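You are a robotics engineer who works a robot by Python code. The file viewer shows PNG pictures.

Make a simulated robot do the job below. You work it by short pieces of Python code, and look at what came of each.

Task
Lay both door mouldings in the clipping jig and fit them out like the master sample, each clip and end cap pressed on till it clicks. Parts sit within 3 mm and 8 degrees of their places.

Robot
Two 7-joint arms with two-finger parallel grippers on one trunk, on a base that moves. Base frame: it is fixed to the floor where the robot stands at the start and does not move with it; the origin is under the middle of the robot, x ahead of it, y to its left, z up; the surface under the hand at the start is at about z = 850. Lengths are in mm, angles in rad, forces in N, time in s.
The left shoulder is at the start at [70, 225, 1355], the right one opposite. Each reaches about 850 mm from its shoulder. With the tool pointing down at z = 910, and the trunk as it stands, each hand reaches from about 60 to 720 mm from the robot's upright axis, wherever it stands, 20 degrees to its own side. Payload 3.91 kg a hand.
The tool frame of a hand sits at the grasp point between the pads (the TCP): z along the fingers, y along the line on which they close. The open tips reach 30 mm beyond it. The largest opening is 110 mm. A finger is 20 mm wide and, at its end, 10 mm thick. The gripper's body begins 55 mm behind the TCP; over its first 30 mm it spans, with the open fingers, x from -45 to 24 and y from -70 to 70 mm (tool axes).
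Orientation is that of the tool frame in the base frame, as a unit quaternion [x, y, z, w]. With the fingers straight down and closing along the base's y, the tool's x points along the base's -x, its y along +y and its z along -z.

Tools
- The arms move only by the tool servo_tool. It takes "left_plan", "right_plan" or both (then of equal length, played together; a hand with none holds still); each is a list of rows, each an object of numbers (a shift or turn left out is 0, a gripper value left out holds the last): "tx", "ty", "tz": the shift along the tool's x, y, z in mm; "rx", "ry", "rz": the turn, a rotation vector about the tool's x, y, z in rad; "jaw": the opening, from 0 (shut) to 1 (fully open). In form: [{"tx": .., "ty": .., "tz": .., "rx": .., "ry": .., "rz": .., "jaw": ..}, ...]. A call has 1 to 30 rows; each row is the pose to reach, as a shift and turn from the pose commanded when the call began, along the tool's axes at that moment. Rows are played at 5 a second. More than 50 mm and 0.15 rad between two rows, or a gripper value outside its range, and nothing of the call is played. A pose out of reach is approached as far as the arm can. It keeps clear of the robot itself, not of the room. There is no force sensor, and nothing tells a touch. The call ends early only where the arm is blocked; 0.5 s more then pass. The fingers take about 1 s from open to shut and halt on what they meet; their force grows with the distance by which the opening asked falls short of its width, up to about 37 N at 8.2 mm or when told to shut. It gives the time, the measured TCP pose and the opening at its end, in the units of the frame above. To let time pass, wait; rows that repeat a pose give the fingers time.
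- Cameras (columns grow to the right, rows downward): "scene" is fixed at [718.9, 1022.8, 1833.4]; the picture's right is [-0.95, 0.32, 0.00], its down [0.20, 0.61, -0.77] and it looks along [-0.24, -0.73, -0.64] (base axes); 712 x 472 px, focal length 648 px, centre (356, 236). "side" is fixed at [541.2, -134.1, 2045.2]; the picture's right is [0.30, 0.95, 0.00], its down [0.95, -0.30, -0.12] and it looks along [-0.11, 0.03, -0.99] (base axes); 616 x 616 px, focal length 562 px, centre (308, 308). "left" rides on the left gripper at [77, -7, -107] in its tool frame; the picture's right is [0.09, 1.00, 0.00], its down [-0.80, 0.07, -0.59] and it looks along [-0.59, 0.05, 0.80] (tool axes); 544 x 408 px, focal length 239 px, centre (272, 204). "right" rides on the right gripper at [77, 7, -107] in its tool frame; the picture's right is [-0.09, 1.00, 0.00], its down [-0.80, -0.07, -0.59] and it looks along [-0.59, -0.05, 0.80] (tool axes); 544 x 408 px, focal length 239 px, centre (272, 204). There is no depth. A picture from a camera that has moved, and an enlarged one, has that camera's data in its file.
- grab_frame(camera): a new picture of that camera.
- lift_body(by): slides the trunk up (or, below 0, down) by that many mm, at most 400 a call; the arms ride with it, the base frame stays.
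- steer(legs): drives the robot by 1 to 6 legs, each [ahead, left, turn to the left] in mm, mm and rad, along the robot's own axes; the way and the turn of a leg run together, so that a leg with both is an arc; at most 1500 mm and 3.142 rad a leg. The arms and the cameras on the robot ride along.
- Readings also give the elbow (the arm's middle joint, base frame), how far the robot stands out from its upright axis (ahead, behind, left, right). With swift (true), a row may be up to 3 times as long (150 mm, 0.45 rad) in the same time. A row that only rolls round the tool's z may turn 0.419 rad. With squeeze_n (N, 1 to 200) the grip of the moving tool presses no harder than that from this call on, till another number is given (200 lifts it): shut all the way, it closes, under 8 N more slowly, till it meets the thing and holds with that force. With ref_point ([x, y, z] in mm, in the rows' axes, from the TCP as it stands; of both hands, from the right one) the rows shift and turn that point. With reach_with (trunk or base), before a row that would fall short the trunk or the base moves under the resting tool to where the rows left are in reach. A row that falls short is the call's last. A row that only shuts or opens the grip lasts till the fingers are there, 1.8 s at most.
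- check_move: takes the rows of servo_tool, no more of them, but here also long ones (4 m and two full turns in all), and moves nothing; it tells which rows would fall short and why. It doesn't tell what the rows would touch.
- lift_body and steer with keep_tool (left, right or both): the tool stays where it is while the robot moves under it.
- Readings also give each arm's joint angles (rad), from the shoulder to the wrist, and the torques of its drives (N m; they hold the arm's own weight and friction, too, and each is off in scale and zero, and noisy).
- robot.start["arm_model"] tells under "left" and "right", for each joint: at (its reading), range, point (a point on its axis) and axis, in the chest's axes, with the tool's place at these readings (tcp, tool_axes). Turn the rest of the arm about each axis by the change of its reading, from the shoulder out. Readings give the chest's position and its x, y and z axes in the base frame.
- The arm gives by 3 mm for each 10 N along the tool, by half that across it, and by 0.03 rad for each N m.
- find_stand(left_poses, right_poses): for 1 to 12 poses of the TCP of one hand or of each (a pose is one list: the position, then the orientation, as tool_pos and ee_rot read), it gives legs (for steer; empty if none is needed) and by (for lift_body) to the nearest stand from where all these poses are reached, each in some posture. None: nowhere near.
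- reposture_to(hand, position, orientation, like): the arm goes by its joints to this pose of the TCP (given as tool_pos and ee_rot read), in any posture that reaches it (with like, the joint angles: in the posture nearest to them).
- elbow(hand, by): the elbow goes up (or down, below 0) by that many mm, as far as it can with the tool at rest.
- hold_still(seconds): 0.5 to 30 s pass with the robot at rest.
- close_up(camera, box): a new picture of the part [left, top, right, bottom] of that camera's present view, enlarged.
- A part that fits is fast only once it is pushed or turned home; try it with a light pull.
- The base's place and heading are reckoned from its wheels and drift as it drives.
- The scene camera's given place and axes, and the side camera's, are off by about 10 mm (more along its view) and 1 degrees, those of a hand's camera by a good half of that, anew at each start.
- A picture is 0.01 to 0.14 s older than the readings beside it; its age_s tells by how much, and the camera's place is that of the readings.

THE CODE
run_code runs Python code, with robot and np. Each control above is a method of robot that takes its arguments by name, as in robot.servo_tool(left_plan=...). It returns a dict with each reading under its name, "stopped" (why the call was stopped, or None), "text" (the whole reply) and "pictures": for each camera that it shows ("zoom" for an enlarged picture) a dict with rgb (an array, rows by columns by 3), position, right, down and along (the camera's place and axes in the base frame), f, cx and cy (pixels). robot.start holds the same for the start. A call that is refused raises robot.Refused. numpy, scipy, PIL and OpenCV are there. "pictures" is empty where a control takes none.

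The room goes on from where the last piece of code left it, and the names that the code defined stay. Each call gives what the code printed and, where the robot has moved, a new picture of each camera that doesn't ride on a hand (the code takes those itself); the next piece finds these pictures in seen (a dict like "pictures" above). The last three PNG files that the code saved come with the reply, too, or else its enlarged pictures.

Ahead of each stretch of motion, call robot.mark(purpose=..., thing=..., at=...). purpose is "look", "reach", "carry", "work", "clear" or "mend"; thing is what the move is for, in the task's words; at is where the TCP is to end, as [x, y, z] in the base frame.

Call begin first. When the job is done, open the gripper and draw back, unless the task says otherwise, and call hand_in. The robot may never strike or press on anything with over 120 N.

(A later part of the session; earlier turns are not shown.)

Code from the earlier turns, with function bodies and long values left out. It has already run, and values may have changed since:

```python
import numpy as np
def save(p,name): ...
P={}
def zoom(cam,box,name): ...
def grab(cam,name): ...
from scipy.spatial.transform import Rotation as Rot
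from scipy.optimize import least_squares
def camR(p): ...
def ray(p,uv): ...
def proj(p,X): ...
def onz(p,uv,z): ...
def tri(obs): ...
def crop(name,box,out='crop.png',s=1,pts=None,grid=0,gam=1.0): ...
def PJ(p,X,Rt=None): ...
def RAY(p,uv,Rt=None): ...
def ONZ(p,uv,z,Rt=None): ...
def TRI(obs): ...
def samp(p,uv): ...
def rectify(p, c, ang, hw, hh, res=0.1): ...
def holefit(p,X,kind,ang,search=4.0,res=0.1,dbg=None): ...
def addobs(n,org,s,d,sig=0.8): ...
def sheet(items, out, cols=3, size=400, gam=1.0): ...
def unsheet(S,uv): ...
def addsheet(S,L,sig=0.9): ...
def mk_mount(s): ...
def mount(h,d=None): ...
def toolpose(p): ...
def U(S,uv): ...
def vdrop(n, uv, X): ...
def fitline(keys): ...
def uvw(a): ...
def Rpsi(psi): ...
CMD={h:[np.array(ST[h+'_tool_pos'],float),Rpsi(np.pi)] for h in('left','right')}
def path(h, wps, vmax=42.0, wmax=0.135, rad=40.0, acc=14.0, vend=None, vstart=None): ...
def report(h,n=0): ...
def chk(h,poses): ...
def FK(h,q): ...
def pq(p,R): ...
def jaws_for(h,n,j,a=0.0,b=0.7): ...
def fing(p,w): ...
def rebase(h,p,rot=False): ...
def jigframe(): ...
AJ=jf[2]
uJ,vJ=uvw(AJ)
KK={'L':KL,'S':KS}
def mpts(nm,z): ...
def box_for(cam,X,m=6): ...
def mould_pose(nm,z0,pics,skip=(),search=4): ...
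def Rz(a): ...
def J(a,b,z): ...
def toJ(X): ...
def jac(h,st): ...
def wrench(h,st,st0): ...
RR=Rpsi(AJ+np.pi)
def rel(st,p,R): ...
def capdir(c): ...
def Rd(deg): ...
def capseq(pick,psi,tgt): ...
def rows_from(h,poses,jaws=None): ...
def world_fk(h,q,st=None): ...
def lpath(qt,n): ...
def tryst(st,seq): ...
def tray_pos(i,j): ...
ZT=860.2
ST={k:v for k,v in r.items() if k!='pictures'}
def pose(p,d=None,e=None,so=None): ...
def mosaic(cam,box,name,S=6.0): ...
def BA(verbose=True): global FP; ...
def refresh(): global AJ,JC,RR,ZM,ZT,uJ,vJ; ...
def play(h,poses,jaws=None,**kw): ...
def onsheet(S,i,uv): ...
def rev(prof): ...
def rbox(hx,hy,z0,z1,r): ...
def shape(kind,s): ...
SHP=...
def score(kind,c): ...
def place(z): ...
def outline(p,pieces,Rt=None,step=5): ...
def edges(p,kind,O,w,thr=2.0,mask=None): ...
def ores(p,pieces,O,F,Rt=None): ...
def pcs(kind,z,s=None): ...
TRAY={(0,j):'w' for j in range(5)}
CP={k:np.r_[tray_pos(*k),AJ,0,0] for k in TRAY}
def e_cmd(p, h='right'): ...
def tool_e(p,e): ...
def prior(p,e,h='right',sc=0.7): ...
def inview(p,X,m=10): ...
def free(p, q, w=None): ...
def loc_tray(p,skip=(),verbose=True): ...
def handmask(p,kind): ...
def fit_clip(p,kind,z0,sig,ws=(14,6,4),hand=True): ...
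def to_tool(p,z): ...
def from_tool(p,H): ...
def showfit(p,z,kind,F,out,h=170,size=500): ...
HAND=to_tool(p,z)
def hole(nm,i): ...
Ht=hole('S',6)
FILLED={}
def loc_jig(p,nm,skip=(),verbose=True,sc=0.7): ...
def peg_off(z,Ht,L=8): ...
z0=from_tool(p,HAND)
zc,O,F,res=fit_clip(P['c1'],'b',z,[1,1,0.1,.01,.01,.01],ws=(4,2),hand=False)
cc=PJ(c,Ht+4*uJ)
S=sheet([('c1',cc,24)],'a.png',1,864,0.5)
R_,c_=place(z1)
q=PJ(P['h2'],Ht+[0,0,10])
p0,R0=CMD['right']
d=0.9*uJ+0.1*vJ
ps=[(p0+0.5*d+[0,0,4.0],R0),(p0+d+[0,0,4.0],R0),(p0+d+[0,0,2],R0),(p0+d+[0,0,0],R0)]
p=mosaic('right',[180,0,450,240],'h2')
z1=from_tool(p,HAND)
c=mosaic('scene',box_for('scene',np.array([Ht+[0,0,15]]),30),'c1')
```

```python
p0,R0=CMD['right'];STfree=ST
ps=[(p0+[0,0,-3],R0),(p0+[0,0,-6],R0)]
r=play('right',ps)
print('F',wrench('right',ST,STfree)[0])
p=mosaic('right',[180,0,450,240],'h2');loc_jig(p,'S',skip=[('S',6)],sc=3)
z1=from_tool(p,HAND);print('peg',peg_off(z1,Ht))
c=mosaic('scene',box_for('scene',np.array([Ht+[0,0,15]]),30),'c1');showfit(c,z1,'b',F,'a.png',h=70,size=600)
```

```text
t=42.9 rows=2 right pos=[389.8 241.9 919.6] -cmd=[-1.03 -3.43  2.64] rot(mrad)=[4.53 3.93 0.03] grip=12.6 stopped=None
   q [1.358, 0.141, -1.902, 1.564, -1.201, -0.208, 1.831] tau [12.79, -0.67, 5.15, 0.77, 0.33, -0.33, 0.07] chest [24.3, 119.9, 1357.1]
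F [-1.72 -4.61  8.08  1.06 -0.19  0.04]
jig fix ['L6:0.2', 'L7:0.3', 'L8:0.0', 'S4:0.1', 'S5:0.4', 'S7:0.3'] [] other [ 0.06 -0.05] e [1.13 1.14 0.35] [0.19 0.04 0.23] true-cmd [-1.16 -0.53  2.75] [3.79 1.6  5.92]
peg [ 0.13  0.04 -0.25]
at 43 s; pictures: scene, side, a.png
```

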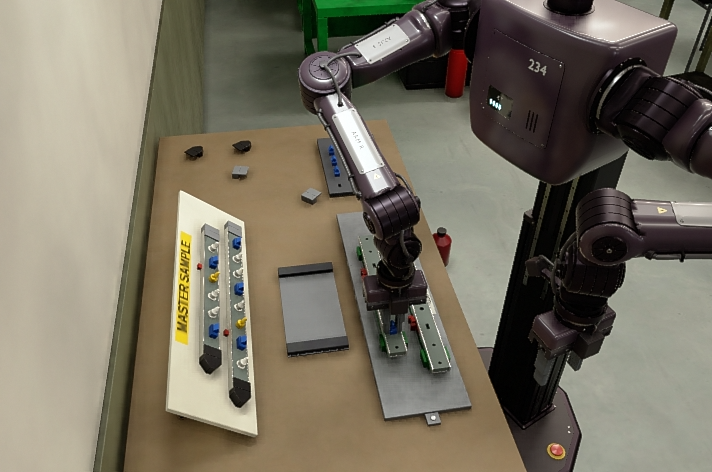

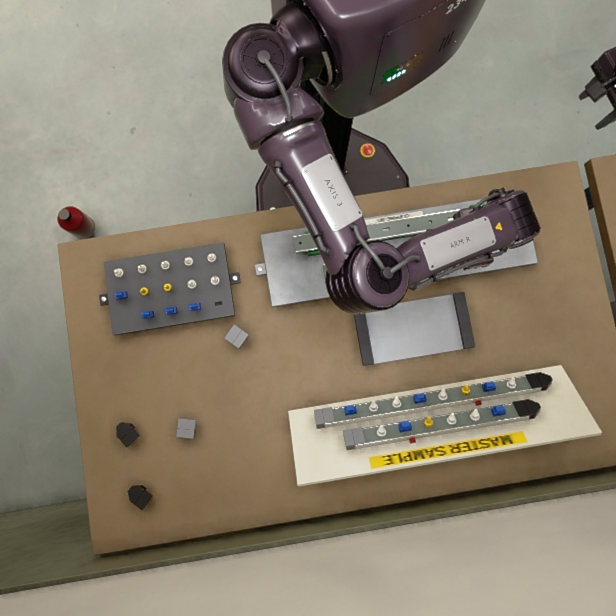

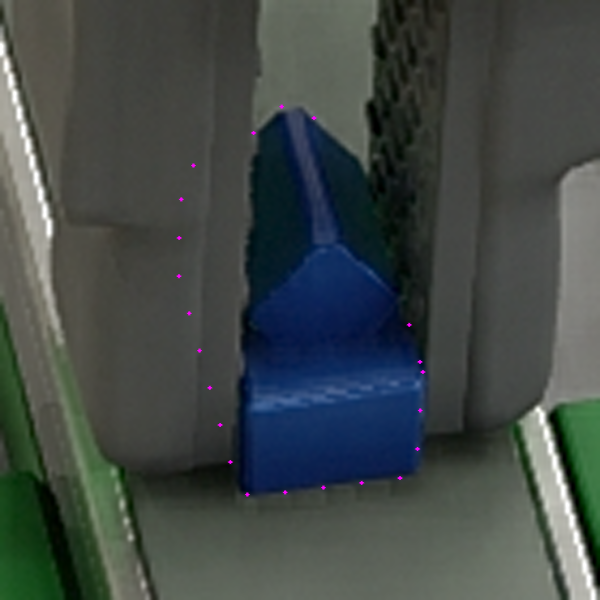

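```python
p0,R0=CMD['right']
zs=p0[2]+2.75
def at(z): return (np.r_[p0[:2],z],R0)
ps=[at(zs-6),at(zs-9),at(zs-9),at(zs-3),at(zs+1),at(zs+2.8)]
r=play('right',ps)
print('F',wrench('right',ST,STfree)[0])
p=mosaic('right',[180,0,450,240],'h2');loc_jig(p,'S',skip=[('S',6)],sc=3)
z1=from_tool(p,HAND);print('peg',peg_off(z1,Ht))
c=mosaic('scene',box_for('scene',mpts('S',np.r_[J(0,70,ZM),AJ,0]),14),'c1')
for i in(0,7):
    h=holefit(c,hole('S',i),'c',AJ,4);print(i,h and (h['X']-hole('S',i))@uJ)
crop('c1',[0,0,4000,4000],'a.png',1.2);crop('h2',[0,0,4000,4000],'b.png',0.6)
```

```text
t=44.5 rows=6 right pos=[389.7 240.7 921.5] -cmd=[-1.13 -4.63 -1.01] rot(mrad)=[8.86 5.05 2.85] grip=12.6 stopped=None
   q [1.36, 0.148, -1.895, 1.574, -1.206, -0.209, 1.833] tau [16.56, -0.2, 8.04, 1.71, 0.38, -0.47, 0.01] chest [26.0, 121.3, 1357.4]
F [-0.25 -0.2  -4.15 -0.15  0.28 -0.02]
jig fix ['L6:1.2', 'L7:1.0', 'L8:1.5', 'S4:0.7', 'S5:0.6', 'S7:5.2'] [] other [ 0.28 -0.29] e [ 2.61  1.71 -2.87] [ 1.22  6.31 -2.52] true-cmd [-0.75 -0.75 -2.04] [ 8.68 13.08  5.11]
peg [ 0.11 -0.02  0.51]
0 -0.1232879211125655
7 -1.6313565346230006
at 45 s; pictures: scene, side, a.png, b.png
```

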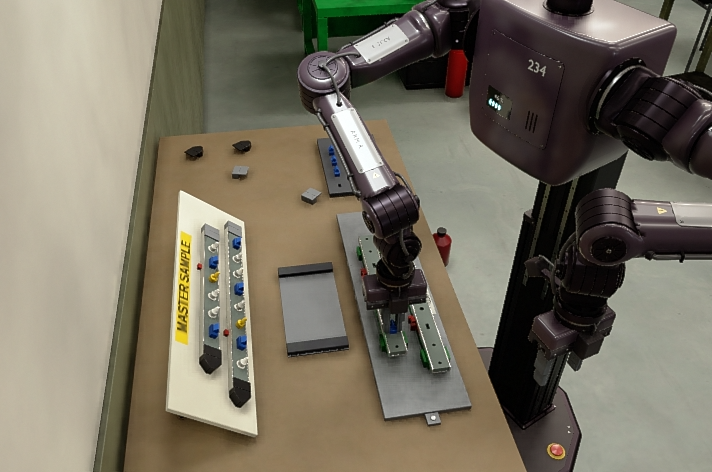

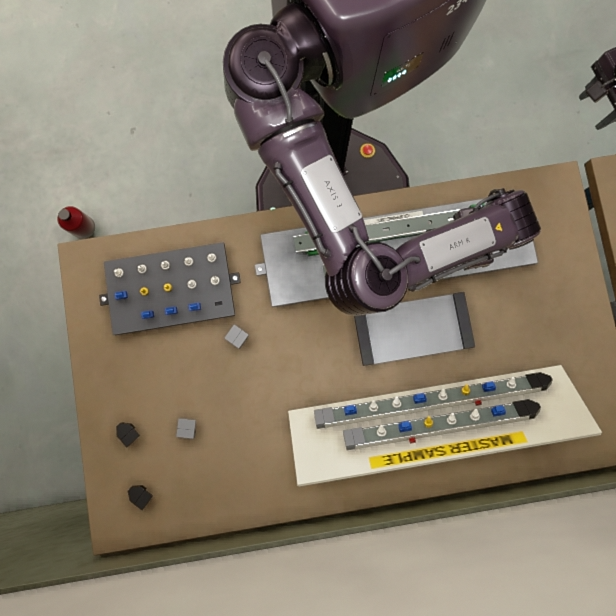

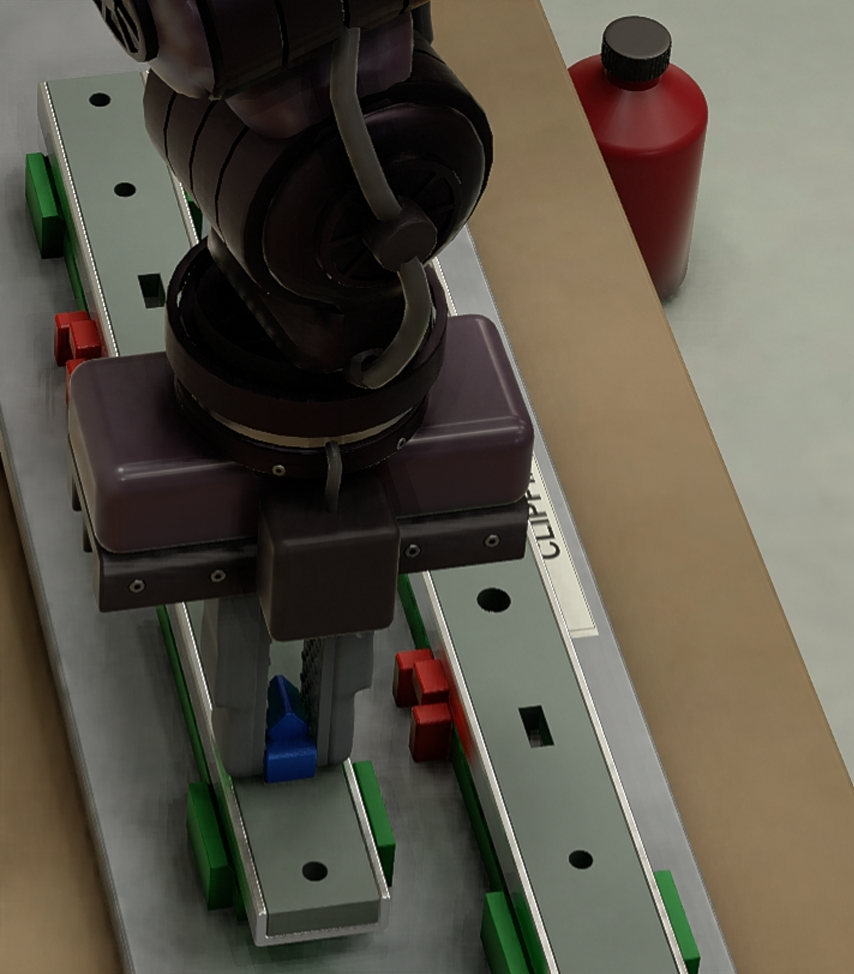

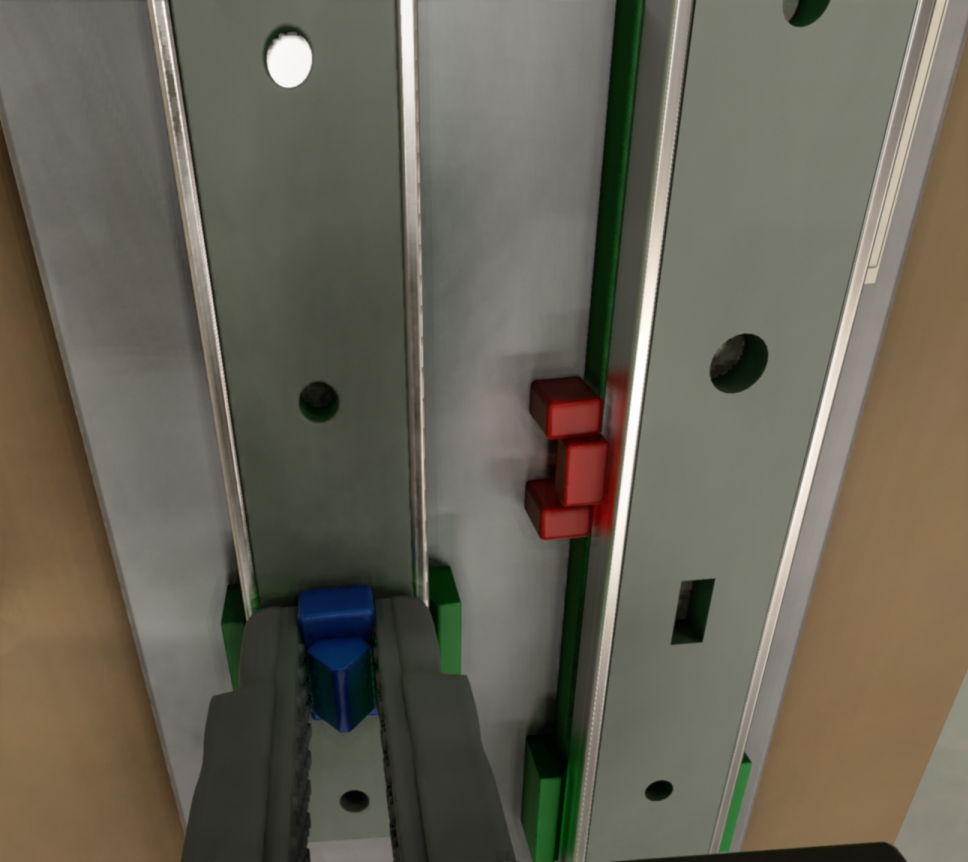

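```python
FILLED[('S',6)]=np.r_[hole('S',6),AJ,0,0];del TRAY[(2,4)]
BIAS=np.zeros(3);BT=np.array([0.32,0.15,0.44]);BJ=np.array([-0.95,-0.5,0.1])
def e_cmd(p,h='right'):
    Rt,t=tool_e(p,np.zeros(6));return np.r_[CMD[h][0]+BIAS-t,0,0,0]
def prior(p,e,h='right',sc=0.7):
    Rt,t=tool_e(p,e)
    return np.r_[e[:3]/1.5,e[3:]/0.0022,(t-CMD[h][0]-BIAS)/sc,Rot.from_matrix(Rt@CMD[h][1].T).as_rotvec()/0.005]
NAME={'w':'white clip','b':'blue clip','y':'yellow clip'}
OPEN=30.
def fl(v): return [float(x) for x in v]
def release(zs,thing):
    p0,R0=CMD['right'];q=np.r_[p0[:2],zs]
    robot.mark(purpose='clear',thing=thing,at=fl(q+[0,0,40]))
    return play('right',[(q,R0),(q,R0)],[None,OPEN])
def fetch(k):
    global BIAS,HAND,KIND,GP
    KIND=TRAY[k];p0=CMD['right'][0].copy()
    g=np.r_[CP[k][:2],ZT+(3.4 if KIND=='w' else 2.7)+30.1]-BT
    robot.mark(purpose='reach',thing=NAME[KIND],at=fl(g))
    ps=path('right',[(np.r_[p0[:2],968],None,22),(np.r_[g[:2],962],RR,36),(g,RR)],vmax=46,acc=12)
    r=play('right',ps+[ps[-1]],[None]*len(ps)+[0]);BIAS=BT.copy()
    GP=p=mosaic('right',[180,0,450,240],'g1');Rt,t=loc_tray(p,skip=[k])
    z,O,F,res=fit_clip(p,KIND,CP[k],[2,2,0.1,.01 if KIND=='b' else 1e-4,.02,.01])
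    HAND=to_tool(p,z);print('clip moved',z[:3]-CP[k][:3],'tilt',z[4:]*1000,len(O),'res %.2f'%res,'in hand',HAND[1],'up',HAND[0][:,2]*1000)
    showfit(p,z,KIND,F,'a.png');return t-CMD['right'][0]
release(zs+0.2,'blue clip')
CMD['right'][1]=Rot.from_rotvec([0.002,0.0025,0.0055]).as_matrix()@CMD['right'][1]
bt=fetch((1,4))
```

```text
t=45.4 rows=2 right pos=[390.8 241.6 920.8] -cmd=[-0.03 -3.73  0.89] rot(mrad)=[-2.82  0.2   0.03] grip=29.8 stopped=None
   q [1.358, 0.136, -1.899, 1.56, -1.213, -0.209, 1.836] tau [14.93, -0.89, 6.07, 1.62, 0.04, -0.09, 0.11] chest [26.5, 122.3, 1356.4]
t=50.1 rows=18 right pos=[ 288.  -266.9  897.6] -cmd=[-4.1  -4.77  1.91] rot(mrad)=[ 1.31 -1.51 -8.43] grip=11.7 stopped=None
   q [1.325, 1.991, -2.257, 2.119, -0.696, -0.33, 0.356] tau [-3.46, 4.5, 1.83, 2.74, -0.49, -0.11, 0.02] chest [24.7, 118.3, 1356.3]
tray fix [(0, 3), (0, 4), (1, 2), (1, 3), (2, 3)] res px 0.75 e [1.16 2.3  0.55] [-1.71 -0.5   0.31] true-cmd [-1.1  -1.48  1.16] [-1.7  -1.49 -1.91]
clip moved [-1.13  0.06  0.01] tilt [  4.06 -26.55] 61 res 0.52 in hand [-1.76  0.01 34.21] up [  -2.53   24.85 -999.69]
at 50 s; pictures: scene, side, a.png
```

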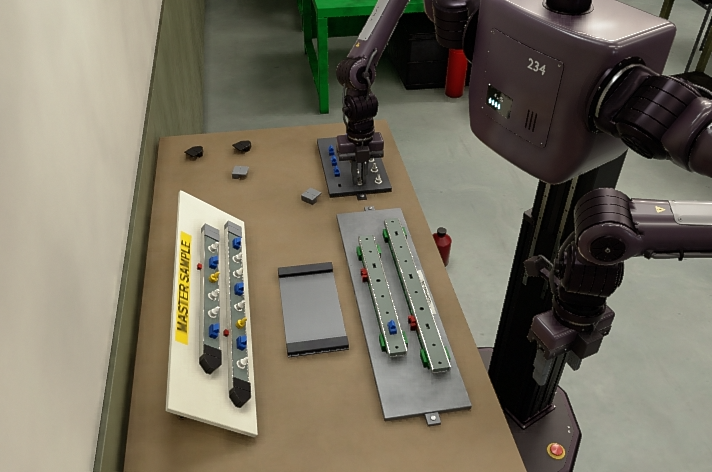

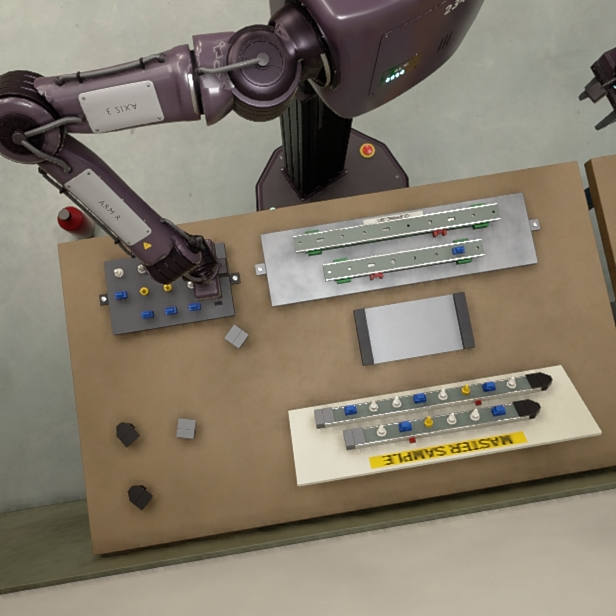

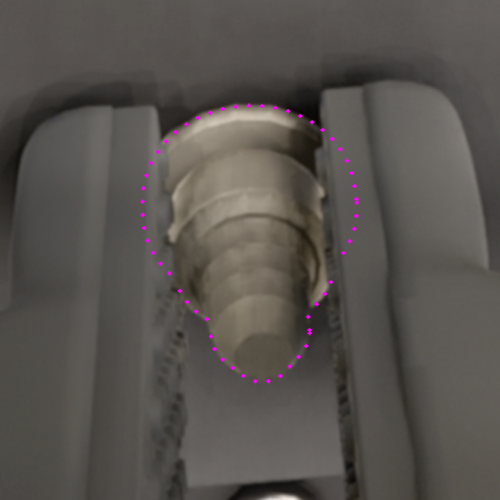

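```python
from scipy.ndimage import gaussian_filter1d
_score=score
def score(kind,c):
    c=c.astype(np.float32);R,G,B=c[...,0],c[...,1],c[...,2]
    if kind=='w': return (R+G+B)/3+2.0*(R-B)
    return _score(kind,c)
def edges_lin(p,O,w=3,mask=None,thr=1.2):
    ts=np.arange(-w-3,w+3.01,0.5);q=O[:,4:6];n=O[:,6:8];tg=np.stack([-n[:,1],n[:,0]],1)
    pts=q[:,None]+ts[None,:,None]*n[:,None]
    v=np.mean([samp(p,pts+o*tg[:,None]) for o in(-1.5,0,1.5)],0)
    g=np.linalg.norm(gaussian_filter1d(v,2.0,axis=1,order=1),axis=2)[:,6:-6]*2/np.sqrt(3);t2=ts[6:-6]
    i=np.clip(g.argmax(1),1,g.shape[1]-2);ar=np.arange(len(i));a,b,c=g[ar,i-1],g[ar,i],g[ar,i+1]
    off=t2[i]+0.5*np.clip((a-c)/(2*(a-2*b+c)-1e-9),-1,1)
    ok=(b>thr)&(b>=a)&(b>=c)
    if mask is not None: ok&=mask(O)
    return O[ok],q[ok]+off[ok,None]*n[ok]
FLIP=np.diag([-1.,1,-1])@np.diag([1.,-1,1])@np.eye(3)
FLIP=Rpsi(np.pi).T   # part axes in the tool frame when the part's x points away from the camera
def Hof(x): return Rot.from_rotvec([0,x[3],0]).as_matrix()@FLIP,np.array(x[:3])
def fit_hand(p,kind,x0,sig,ws=(10,5,3)):
    x=np.array(x0,float);x0=x.copy();Mt=mount('right')
    pc=lambda x:[X@Hof(x)[0].T+Hof(x)[1] for X in shape(kind,SHP[kind])]
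    for w in ws:
        O=outline(p,pc(x),Mt,step=2.5);O,F=edges(p,kind,O,w,thr=1.2,mask=handmask(p,kind))
        s=least_squares(lambda x:np.r_[ores(p,pc(x),O,F,Mt)/2.5,(x-x0)/sig],x,loss='soft_l1',f_scale=0.6,x_scale=[1,1,1,.02]);x=s.x
    return x,len(O),2.5*np.median(abs(s.fun[:-4]))
HX,n,res=fit_hand(GP,'w',[HAND[1][0],0.05,HAND[1][2],0],[2,0.12,0.05,0.012]);print(HX,HX[3]*1000,n,res)
HAND=Hof(HX)
def carry(nm,i,hov=10.5):
    global Ht,TGT,BIAS,HP,OFFS,STfree
    TGT=(nm,i);Ht=hole(nm,i);assert KK[nm][i]==KIND
    robot.mark(purpose='carry',thing=NAME[KIND],at=fl(Ht+[0,0,33]))
    g=CMD['right'][0].copy();T=Ht-RR@HAND[1]+[0,0,hov]-BJ
    ps=path('right',[(np.r_[g[:2],964],None,42),(np.r_[T[:2],962],RR,22),(T,RR)],vmax=46,acc=11)
    r=play('right',ps);BIAS=BJ.copy();STfree=ST
    return measure()
def measure(sc=1.0,show=True):
    global HP,OFFS
    HP=p=mosaic('right',[180,0,450,240],'h1');Rt,t=loc_jig(p,TGT[0],skip=[TGT],sc=sc)
    x,n,res=fit_hand(p,KIND,HX,[1,0.12,0.05,0.012],ws=(6,3));print('in hand now',x-HX,(x-HX)[3]*1000,n,'%.2f'%res)
    z=from_tool(p,HAND);OFFS=peg_off(z,Ht);print('PEG along, across, base height',OFFS,'| by refit',peg_off(from_tool(p,Hof(x)),Ht))
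    if show:
        c=mosaic('scene',box_for('scene',np.array([Ht+[0,0,15]]),30),'c1')
        sheet([('h1',PJ(p,z[:3]+[0,0,5]),170),('c1',PJ(c,z[:3]+[0,0,3]),60)],'a.png',2,560,0.7)
    return t-CMD['right'][0]
del TRAY[(1,4)]
bj=carry('S',5,hov=14)
```

```text
[-1.7   0.42 34.21  0.01] 5.458968233589047 88 0.7922150959509867
t=53.7 rows=16 right pos=[382.2 193.6 935.3] -cmd=[-1.91 -4.34  0.28] rot(mrad)=[ 0.2   2.82 -7.13] grip=11.7 stopped=None
   q [1.44, 0.281, -1.955, 1.78, -1.18, -0.208, 1.904] tau [13.98, -0.42, 6.24, 1.65, 0.13, -0.19, 0.05] chest [27.1, 120.8, 1355.0]
jig fix ['L5:0.0', 'L6:0.1', 'L7:0.2', 'S3:0.2', 'S4:0.3'] ['S6'] other [0.03 0.07] e [ 2.1   1.6  -0.27] [-0.48 -1.22 -0.63] true-cmd [-0.72 -0.99  0.17] [ 0.03  1.9  -3.13]
in hand now [ 0.05 -0.09  0.   -0.  ] -0.051701728958510225 58 0.69
PEG along, across, base height [-0.51  0.22 14.07] | by refit [-0.56  0.31 14.07]
at 54 s; pictures: scene, side, a.png
```

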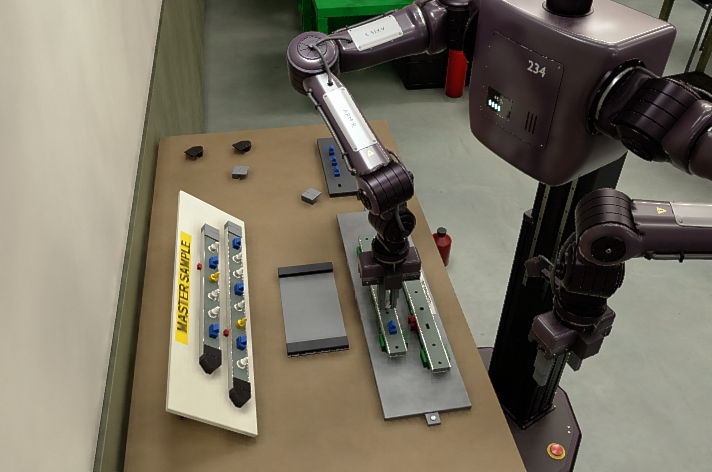

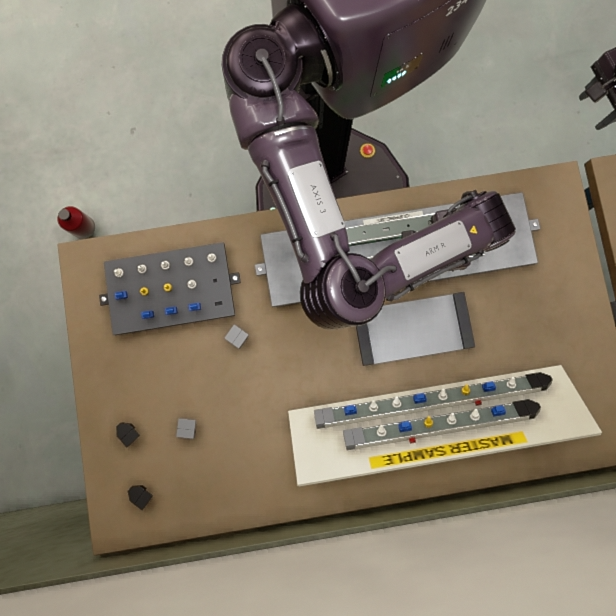

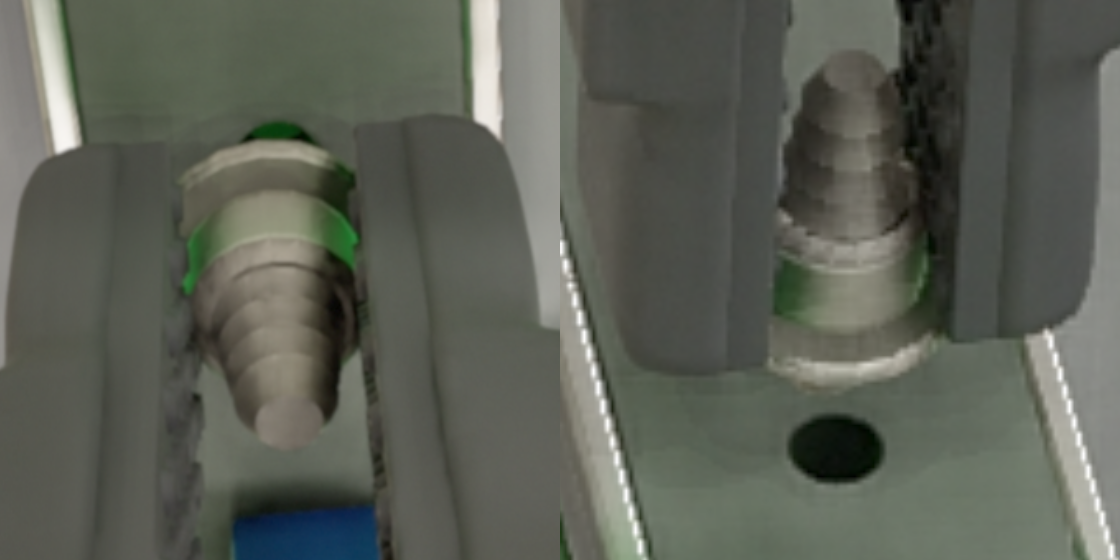

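```python
def enter(d=None,to=3.5,show=False):
    p0,R0=CMD['right']
    d=-OFFS[0]*uJ-OFFS[1]*vJ if d is None else d[0]*uJ+d[1]*vJ
    h=OFFS[2];hs=[x for x in(11.5,9.0,7.5,5.5) if x<h-0.8]+[to]
    robot.mark(purpose='work',thing=NAME[KIND],at=fl(Ht+[0,0,33]))
    r=play('right',[(p0+d+[0,0,x-h],R0) for x in hs]);print('F',wrench('right',ST,STfree)[0][:3])
    return measure(sc=2.5,show=show)
enter(show=True)
```

```text
t=55.0 rows=5 right pos=[382.6 194.6 923.7] -cmd=[-1.37 -3.88 -0.75] rot(mrad)=[-1.11  4.33 -7.13] grip=11.7 stopped=None
   q [1.421, 0.271, -1.967, 1.752, -1.164, -0.22, 1.887] tau [14.21, 0.07, 6.09, 1.34, 0.14, -0.28, 0.0] chest [26.7, 121.1, 1355.0]
F [-0.85  1.19  0.37]
jig fix ['L5:0.1', 'L6:0.1', 'L7:0.2', 'S3:0.3', 'S4:0.7'] ['S6'] other [0.02 0.06] e [0.81 0.55 0.35] [-1.59 -0.83 -0.99] true-cmd [-0.97 -0.38  0.5 ] [-0.98  1.32 -2.39]
in hand now [ 0.02 -0.18 -0.   -0.  ] -4.682949007577629 58 0.83
PEG along, across, base height [ 0.53 -0.3   3.83] | by refit [ 0.55 -0.13  3.83]
at 55 s; pictures: scene, side, a.png
```

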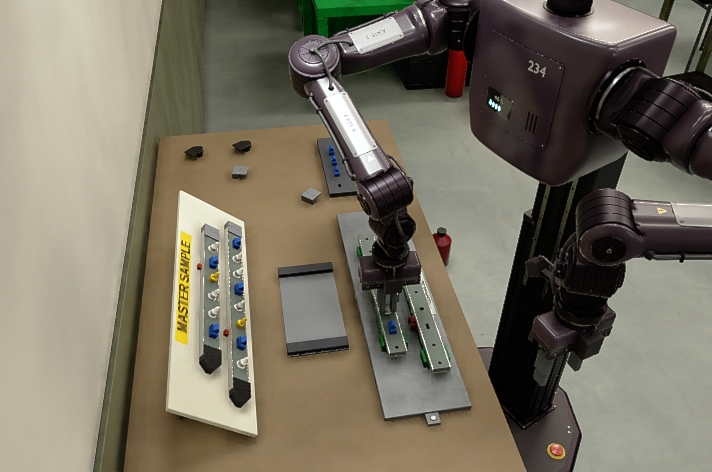

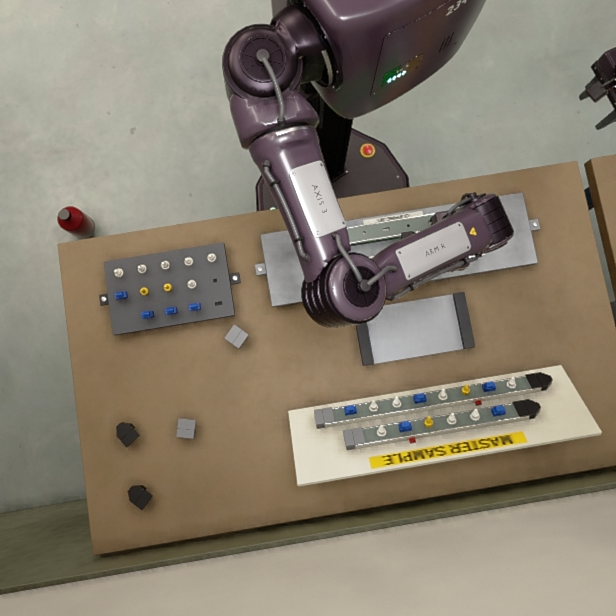

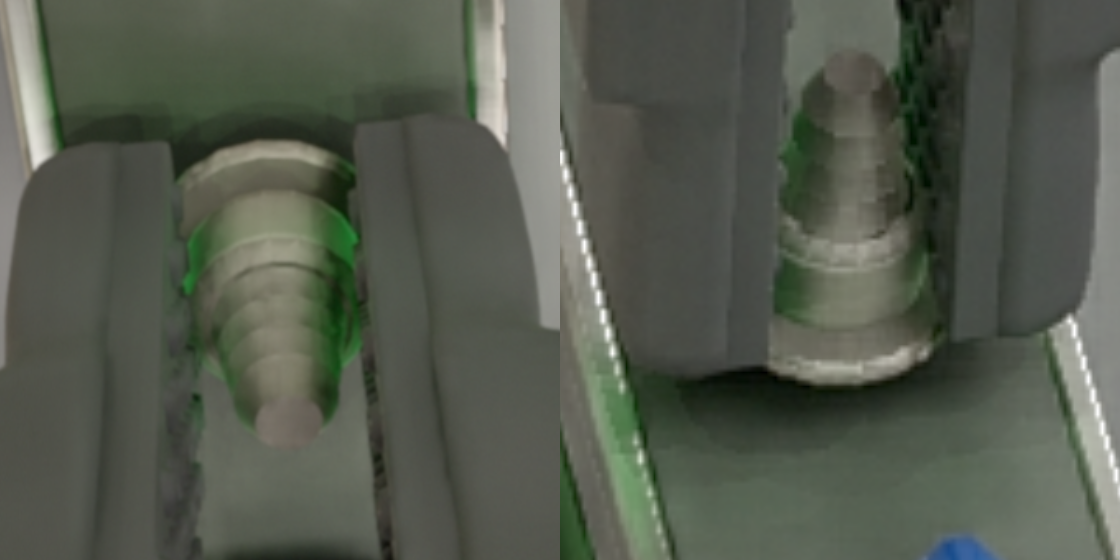

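```python
def lift_fit(p,nm,ti):
    oth='L' if nm=='S' else 'S';H0=hole(nm,ti);x=np.r_[0.7*e_cmd(p)+[0,0,-0.6,0,0,0],0,0,1.0,0,0]
    def mv(m,X,x):
        if m!=nm: return X
        s=(X-H0)@uJ;v=(X-H0)@vJ;h=X[...,2]-H0[2]
        return X+(x[6]-h*x[9])[...,None]*uJ+(x[7]-h*x[10])[...,None]*vJ+(x[8]+x[9]*s+x[10]*v)[...,None]*np.array([0,0,1.]) if np.ndim(X)>1 else X+x[6]*uJ+x[7]*vJ+np.array([0,0,x[8]+x[9]*s])
    for it,sr in enumerate((4,2)):
        p['e']=x[:6];ob=[];ok_=[]
        for m in 'LS':
            for i in range(len(KK[m])):
                X=mv(m,hole(m,i),x);kd=KK[m][i]
                if (m,i)==(nm,ti) or not inview(p,X,25): continue
                if (m,i) in FILLED:
                    if kd!='c':
                        pc=pcs(kd,FILLED[(m,i)]);O=outline(p,[mv(m,Y,x) for Y in pc],step=8);O,F=edges(p,kd,O,12 if it==0 else 5,mask=lambda O:free(p,O[:,4:6]))
                        if len(O)>25: ok_.append((m,i,pc,O,F))
                    continue
                hw=8 if kd=='b' else 5
                if not free(p,PJ(p,[X+a*hw*uJ+b*3.5*vJ for a in(-1,1) for b in(-1,1)]),max(ST['right_grip_width']-1,0)).all(): continue
                h=holefit(p,X,kd,AJ,search=sr)
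                if h and h['rms']<0.07 and abs(h['dr'])<0.4 and h['n']>0.6 and h['q']>0.35: ob.append((m,i,h['uv']))
        def f(x):
            Rt=pose(p,e=x[:6]);Tt,tt=tool_e(p,x[:6]);d=tt+Tt@HAND[1]-mv(nm,H0,x)
            r=[(PJ(p,mv(m,hole(m,i),x),Rt)-uv)/0.6 for m,i,uv in ob]
            r+=[ores(p,[mv(m,X,x) for X in pc],O,F,Rt)/6 for m,i,pc,O,F in ok_]
            return np.concatenate(r+[x[6:8]/0.3,[(x[8]-1)/3,x[9]/0.007,x[10]/0.007],d[:2]/0.3,prior(p,x[:6],sc=1.2)])
        s=least_squares(f,x,loss='soft_l1',f_scale=1.5,x_scale=[1,1,1,.003,.003,.003,1,1,1,.003,.003]);x=s.x
    p['e']=x[:6];Tt,tt=toolpose(p);zb=(tt+Tt@HAND[1])[2]-H0[2]
    print('PULL: part rose %.2f, moulding rose %.2f, gap %.2f, pitch %.1f'%(zb,x[8],zb-x[8],x[9]*1000),[f'{m}{i}' for m,i,*_ in ob+ok_])
    return zb,x[8]
def scene_lift(nm,name='c1'):
    c=mosaic('scene',box_for('scene',np.array([hole(nm,i) for i in range(len(KK[nm]))]),12),name);out=[]
    for i,kd in enumerate(KK[nm]):
        if (nm,i) in FILLED or (nm,i)==TGT: continue
        h=holefit(c,hole(nm,i),kd,AJ,4)
        if h and h['rms']<0.07 and h['q']>0.5 and abs(h['dr'])<0.35:
            o,dv=RAY(c,h['uv']);d=h['X']-hole(nm,i);out.append((i,round(float((d@uJ)/((dv@uJ)/-dv[2])),2)))
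    print('scene: holes rose',out);return out
def press_pull(depth=9.0,pull=3.0):
    global ZS
    p0,R0=CMD['right'];ZS=p0[2]-OFFS[2];at=lambda z:(np.r_[p0[:2],ZS+z],R0)
    r=play('right',[at(-1),at(-5.5),at(-depth),at(-depth),at(-3),at(1.5),at(pull)]);print('F',wrench('right',ST,STfree)[0][:3])
    p=mosaic('right',[180,0,450,240],'h2');zb,zm=lift_fit(p,*TGT)
    x,n,res=fit_hand(p,KIND,HX,[1,0.12,1.0,0.012],ws=(8,3));print('in hand now',x-HX,n,'%.2f'%res)
    scene_lift(TGT[0]);c=P['c1']
    sheet([('h2',PJ(p,Ht+[0,0,7]),170),('c1',PJ(c,Ht+[0,0,5]),60)],'a.png',2,500,0.7)
    return zb,zm
press_pull()
```

```text
t=56.7 rows=7 right pos=[383.9 195.8 923.9] -cmd=[-0.07 -2.68  0.28] rot(mrad)=[ 1.51  1.31 -7.13] grip=11.6 stopped=None
   q [1.412, 0.274, -1.963, 1.751, -1.162, -0.227, 1.883] tau [15.53, 0.02, 7.45, 1.85, 0.38, -0.35, 0.07] chest [26.9, 120.7, 1354.9]
F [ 0.08  1.99 -4.41]
PULL: part rose 1.82, moulding rose 2.48, gap -0.66, pitch 16.0 ['L5', 'L6', 'L7', 'S3', 'S4', 'S6']
in hand now [-0.1  -0.32 -0.17 -0.  ] 61 0.35
scene: holes rose [(0, 0.16), (7, 3.86)]
at 57 s; pictures: scene, side, a.png
```

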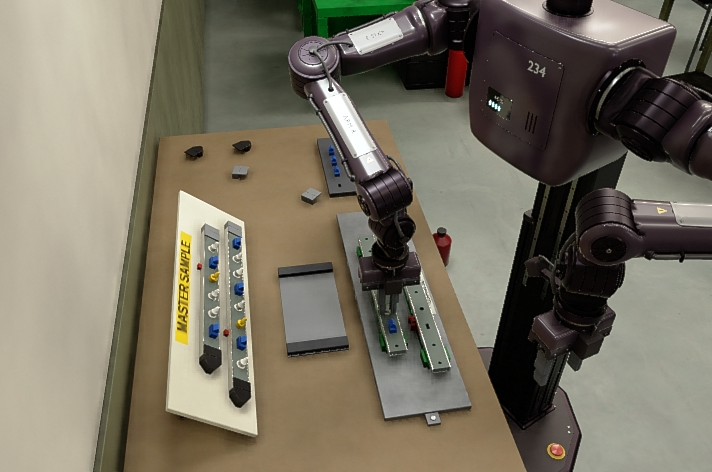

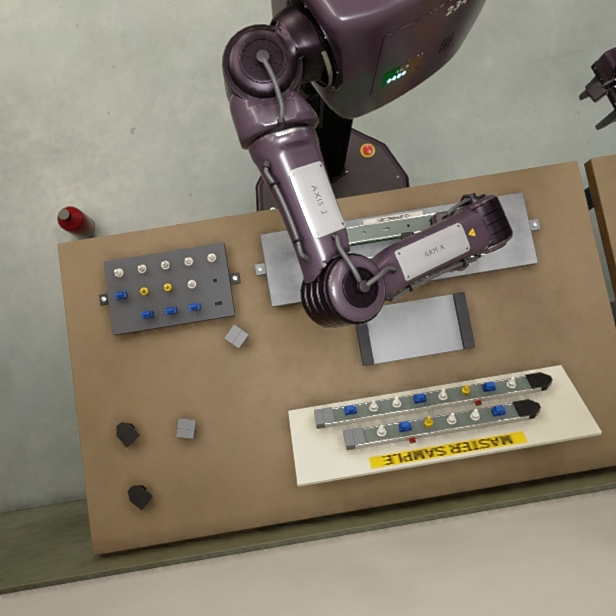

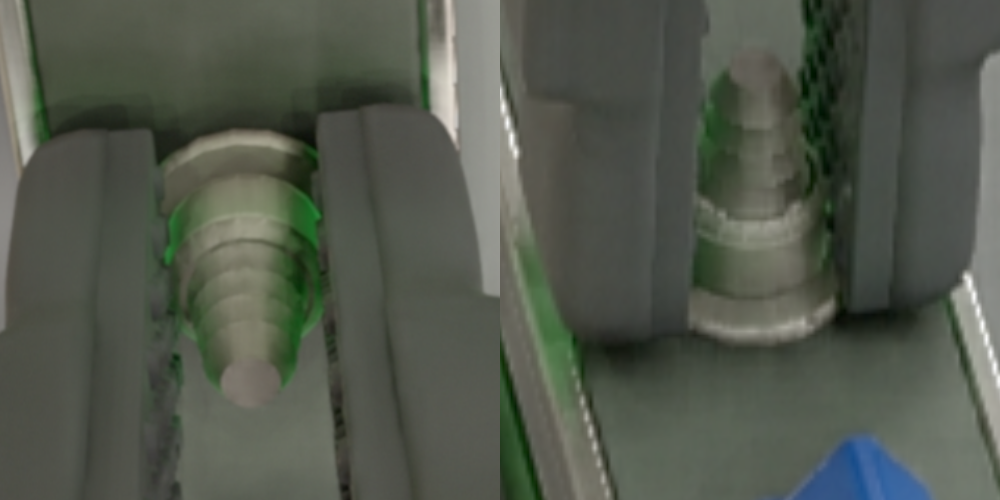

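```python
def fetch(k):
    global BIAS,HAND,KIND,GP,HX,BT
    KIND=TRAY[k];p0=CMD['right'][0].copy()
    g=np.r_[CP[k][:2],ZT+(3.4 if KIND=='w' else 2.7)+30.1]-BT
    robot.mark(purpose='reach',thing=NAME[KIND],at=fl(g))
    ps=path('right',[(np.r_[p0[:2],972],None,20),(np.r_[g[:2],964],RR,36),(g,RR)],vmax=46,acc=12)
    r=play('right',ps+[ps[-1]],[None]*len(ps)+[0]);BIAS=BT.copy()
    GP=p=mosaic('right',[180,0,450,240],'g1');Rt,t=loc_tray(p,skip=[k])
    H=to_tool(p,CP[k])
    HX,n,res=fit_hand(p,KIND,[H[1][0],0.15,H[1][2],0],[2,0.15,0.05,0.012]);HAND=Hof(HX)
    print('in hand',HX[:3],'tilt %.1f'%(HX[3]*1000),n,'res %.2f'%res,'expected',H[1])
    c=PJ(p,HAND[1]-[0,0,8],mount('right'));crop(p,[c[0]-170,c[1]-170,c[0]+170,c[1]+170],'g.png',1.2,pts=outline(p,[X@HAND[0].T+HAND[1] for X in shape(KIND,SHP[KIND])],mount('right'),step=9)[:,4:6],gam=0.75)
    del TRAY[k];BT=0.4*BT+0.6*(t-CMD['right'][0])
    lo,hi={'w':(10.5,13.5),'b':(11.5,14.5),'y':(13.5,16.5)}[KIND]
    assert lo<ST['right_grip_width']<hi and res<1.5 and abs(HX[0])<4,'grip looks wrong'
def done():
    FILLED[TGT]=np.r_[Ht,AJ,0,0];release(ZS+0.2,NAME[KIND])
BT=np.array([-1.0,-1.3,0.8]);BJ=np.array([-0.85,-0.7,0.2])
done();fetch((0,4));bj=carry('S',4,hov=10.5)
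```

```text
t=57.6 rows=2 right pos=[382.9 195.5 921. ] -cmd=[-1.07 -2.98  0.18] rot(mrad)=[ 0.2   2.82 -7.13] grip=30.3 stopped=None
   q [1.408, 0.271, -1.965, 1.744, -1.161, -0.227, 1.88] tau [14.24, 0.64, 6.06, 2.38, 0.11, -0.14, 0.08] chest [27.0, 121.2, 1355.0]
t=62.6 rows=18 right pos=[ 239.6 -257.3  896. ] -cmd=[-4.2  -3.54  0.67] rot(mrad)=[-4.73 -6.76 -9.95] grip=11.7 stopped=None
   q [1.267, 2.103, -2.337, 2.21, -0.578, -0.398, 0.248] tau [-4.77, 3.46, 0.99, 3.84, -0.3, 0.18, 0.08] chest [24.5, 118.0, 1354.0]
tray fix [(0, 2), (0, 3), (1, 3)] res px 0.88 e [1.17 1.57 0.24] [ 0.54  1.58 -0.15] true-cmd [-2.09 -1.39  1.31] [-3.49 -3.64 -2.15]
in hand [-0.37  0.14 34.01] tilt -2.1 93 res 0.37 expected [-0.35 -0.93 34.01]
t=66.6 rows=15 right pos=[375.9 151.6 930.6] -cmd=[-1.48 -2.44 -0.63] rot(mrad)=[-3.02 -2.62 -7.13] grip=11.7 stopped=None
   q [1.381, 0.426, -1.932, 1.888, -1.203, -0.304, 1.861] tau [13.46, 0.64, 5.89, 2.71, 0.19, -0.05, 0.04] chest [26.5, 120.6, 1358.4]
jig fix ['L4:0.5', 'L5:0.2', 'L6:0.3', 'S2:0.9', 'S3:5.8'] ['S5'] other [-0.36 -0.37] e [ 1.05  0.41 -0.32] [-4.22 -0.62 -1.  ] true-cmd [-0.85 -0.51  0.4 ] [-6.4  -1.72 -2.28]
in hand now [ 0.03 -0.11  0.   -0.  ] -3.240123384063768 56 0.34
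PEG along, across, base height [-0.05  0.09 10.69] | by refit [-0.05  0.19 10.69]
at 67 s; pictures: scene, side, g.png, a.png
```

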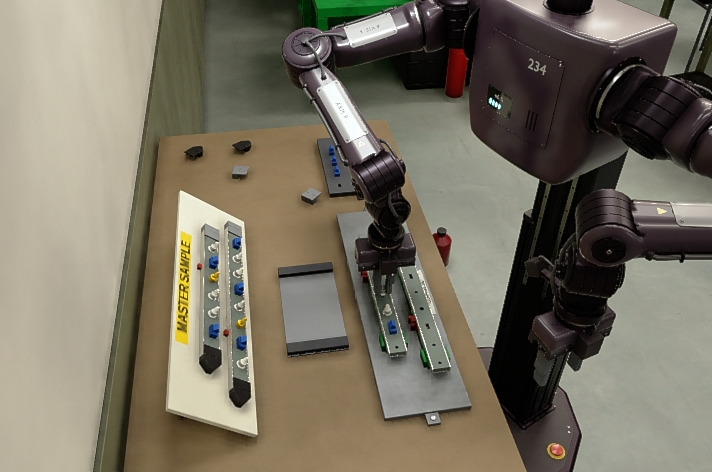

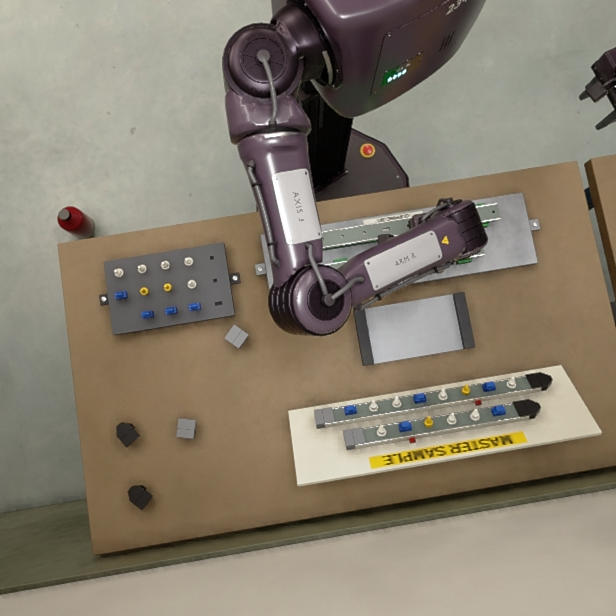

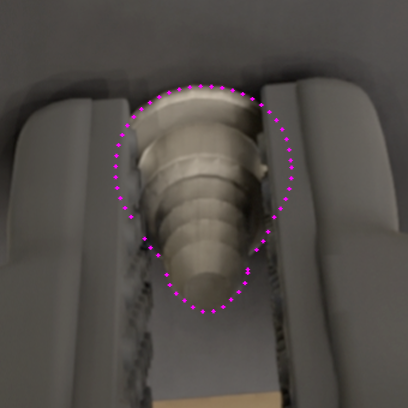

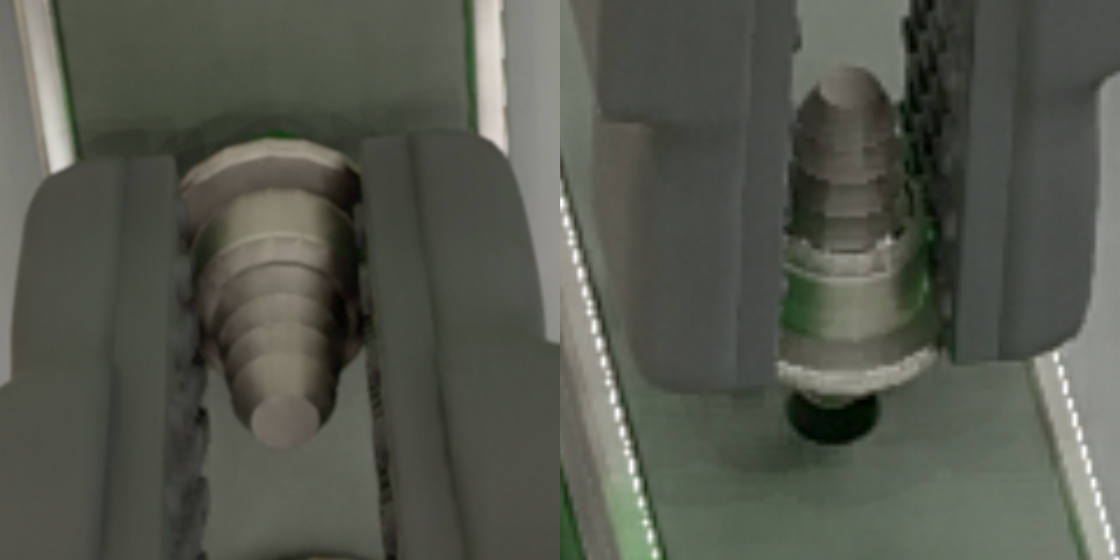

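```python
p=HP
pts=[PJ(p,hole(m,i)+r*(np.cos(a)*uJ+np.sin(a)*vJ)) for m,i,r in(('S',3,4.85),('L',5,3.2),('L',6,4.7)) for a in np.linspace(0,6.28,16)]+list(outline(p,pcs('w',FILLED[('S',5)]),step=9)[:,4:6])
crop(p,[0,0,4000,4000],'b.png',0.75,pts=pts,gam=0.8)
print(holefit(p,hole('S',3),'y',AJ,3))
scene_lift('S')
```

```text
{'X': array([369.86, 107.58, 886.92]), 'uv': array([529.13, 639.62]), 'q': np.float64(0.5788182436049769), 'rms': np.float64(0.026417709145611867), 'dr': np.float64(0.24783989786009042), 'n': np.float64(0.95)}
scene: holes rose [(7, -0.04)]
at 67 s; pictures: b.png
```

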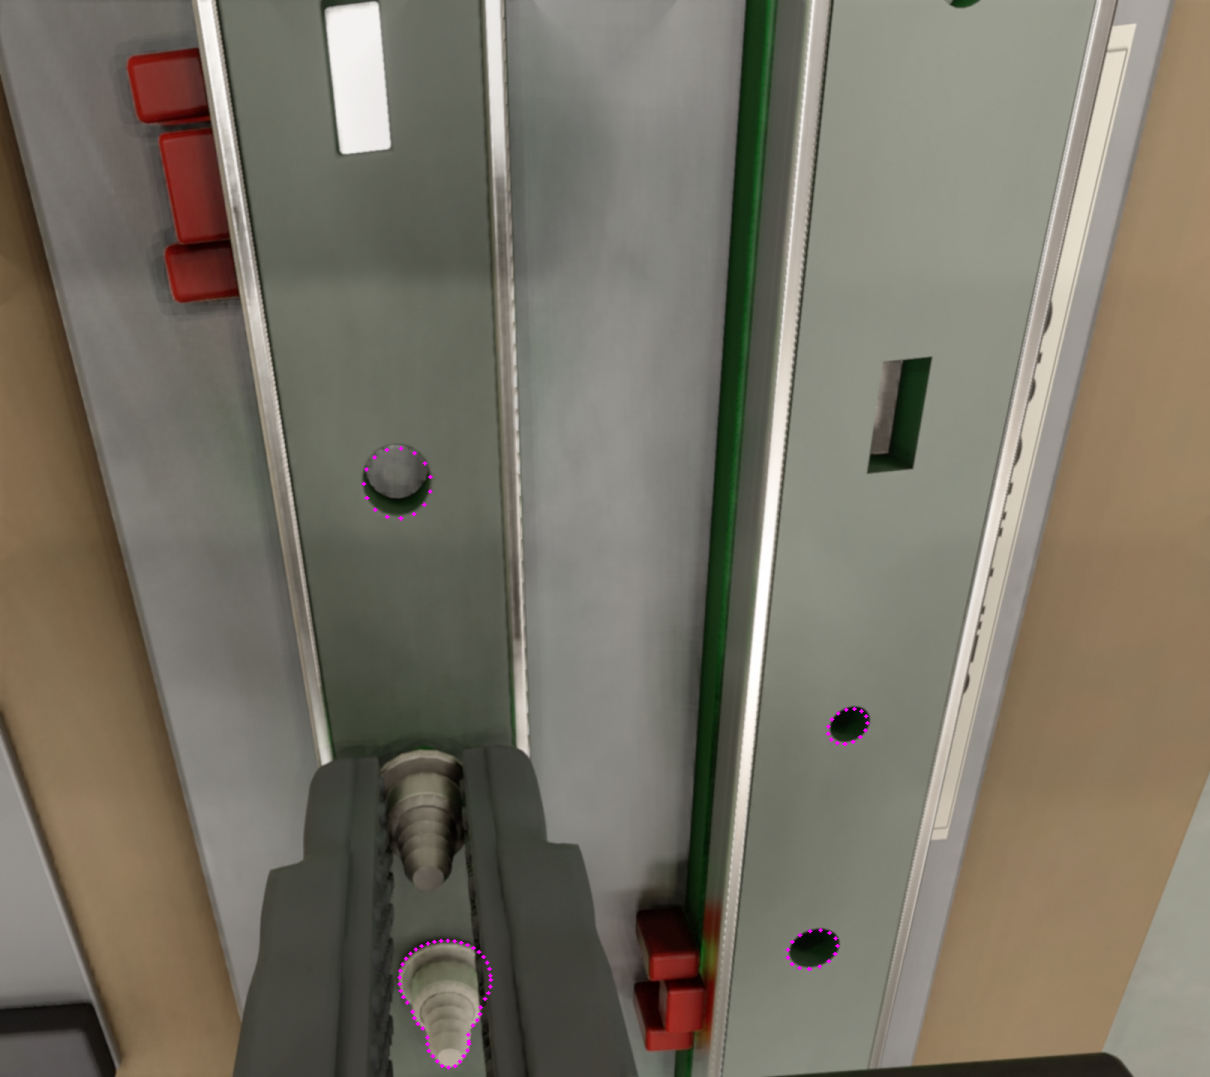

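```python
_holefit=holefit
def holefit(p,X,kind,ang,search=4.0,res=0.1):
    hw=(7.3 if kind=='b' else 4.8 if kind=='y' else 3.3)+1.6;hh=(4.9 if kind=='b' else hw)
    h=_holefit(p,X,kind,ang,search,res)
    if h is None: return None
    u,v=uvw(ang)
    if not inview(p,np.array([h['X']+a*hw*u+b*hh*v for a in(-1,1) for b in(-1,1)]),2).all(): return None
    return h
def remeasure():
    global OFFS
    Rt,t=loc_jig(HP,TGT[0],skip=[TGT],sc=1.0);OFFS=peg_off(from_tool(HP,HAND),Ht);print('PEG',OFFS)
remeasure()
enter()
if OFFS[2]<5: press_pull(pull=2.6)
```

```text
jig fix ['L4:0.3', 'L5:0.2', 'L6:0.2', 'S3:0.3'] ['S5'] other [-0.02  0.19] e [ 1.26  0.63 -1.16] [-0.68  0.19 -1.92] true-cmd [-0.66  0.07 -0.19] [-2.87 -0.89 -3.21]
PEG [ 0.7   0.14 10.1 ]
t=67.7 rows=4 right pos=[375.7 150.3 924.7] -cmd=[-1.45 -3.07  0.07] rot(mrad)=[-3.02 -2.62 -7.13] grip=11.7 stopped=None
   q [1.368, 0.424, -1.939, 1.876, -1.19, -0.314, 1.848] tau [12.74, 0.36, 5.64, 2.31, 0.1, -0.17, 0.07] chest [26.5, 120.8, 1358.4]
F [-0.57 -2.01  2.25]
jig fix ['L4:0.2', 'L5:0.1', 'L6:0.0', 'S3:0.1'] [] other [-0.08  0.24] e [ 1.2   0.85 -0.27] [ 0.86 -0.86  1.08] true-cmd [-0.63  0.22 -0.07] [-3.53  0.72 -2.21]
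in hand now [ 0.05 -0.05 -0.    0.  ] 2.5686887475187445 57 0.36
PEG along, across, base height [ 0.11 -0.06  3.62] | by refit [ 0.04 -0.    3.62]
t=69.4 rows=7 right pos=[375.5 148.9 922.7] -cmd=[-1.65 -4.47 -0.9 ] rot(mrad)=[-1.51 -1.31 -7.13] grip=11.7 stopped=None
   q [1.36, 0.428, -1.937, 1.871, -1.187, -0.318, 1.84] tau [14.83, -0.12, 6.81, 2.18, -0.02, -0.28, 0.09] chest [26.4, 120.4, 1358.3]
F [-2.24 -3.65 -2.02]
PULL: part rose 1.53, moulding rose -0.78, gap 2.30, pitch 0.4 ['L4', 'L5', 'L6', 'S3']
in hand now [-0.11  0.01  0.01 -0.  ] 60 0.35
scene: holes rose [(7, 4.02)]
at 70 s; pictures: scene, side, a.png
```

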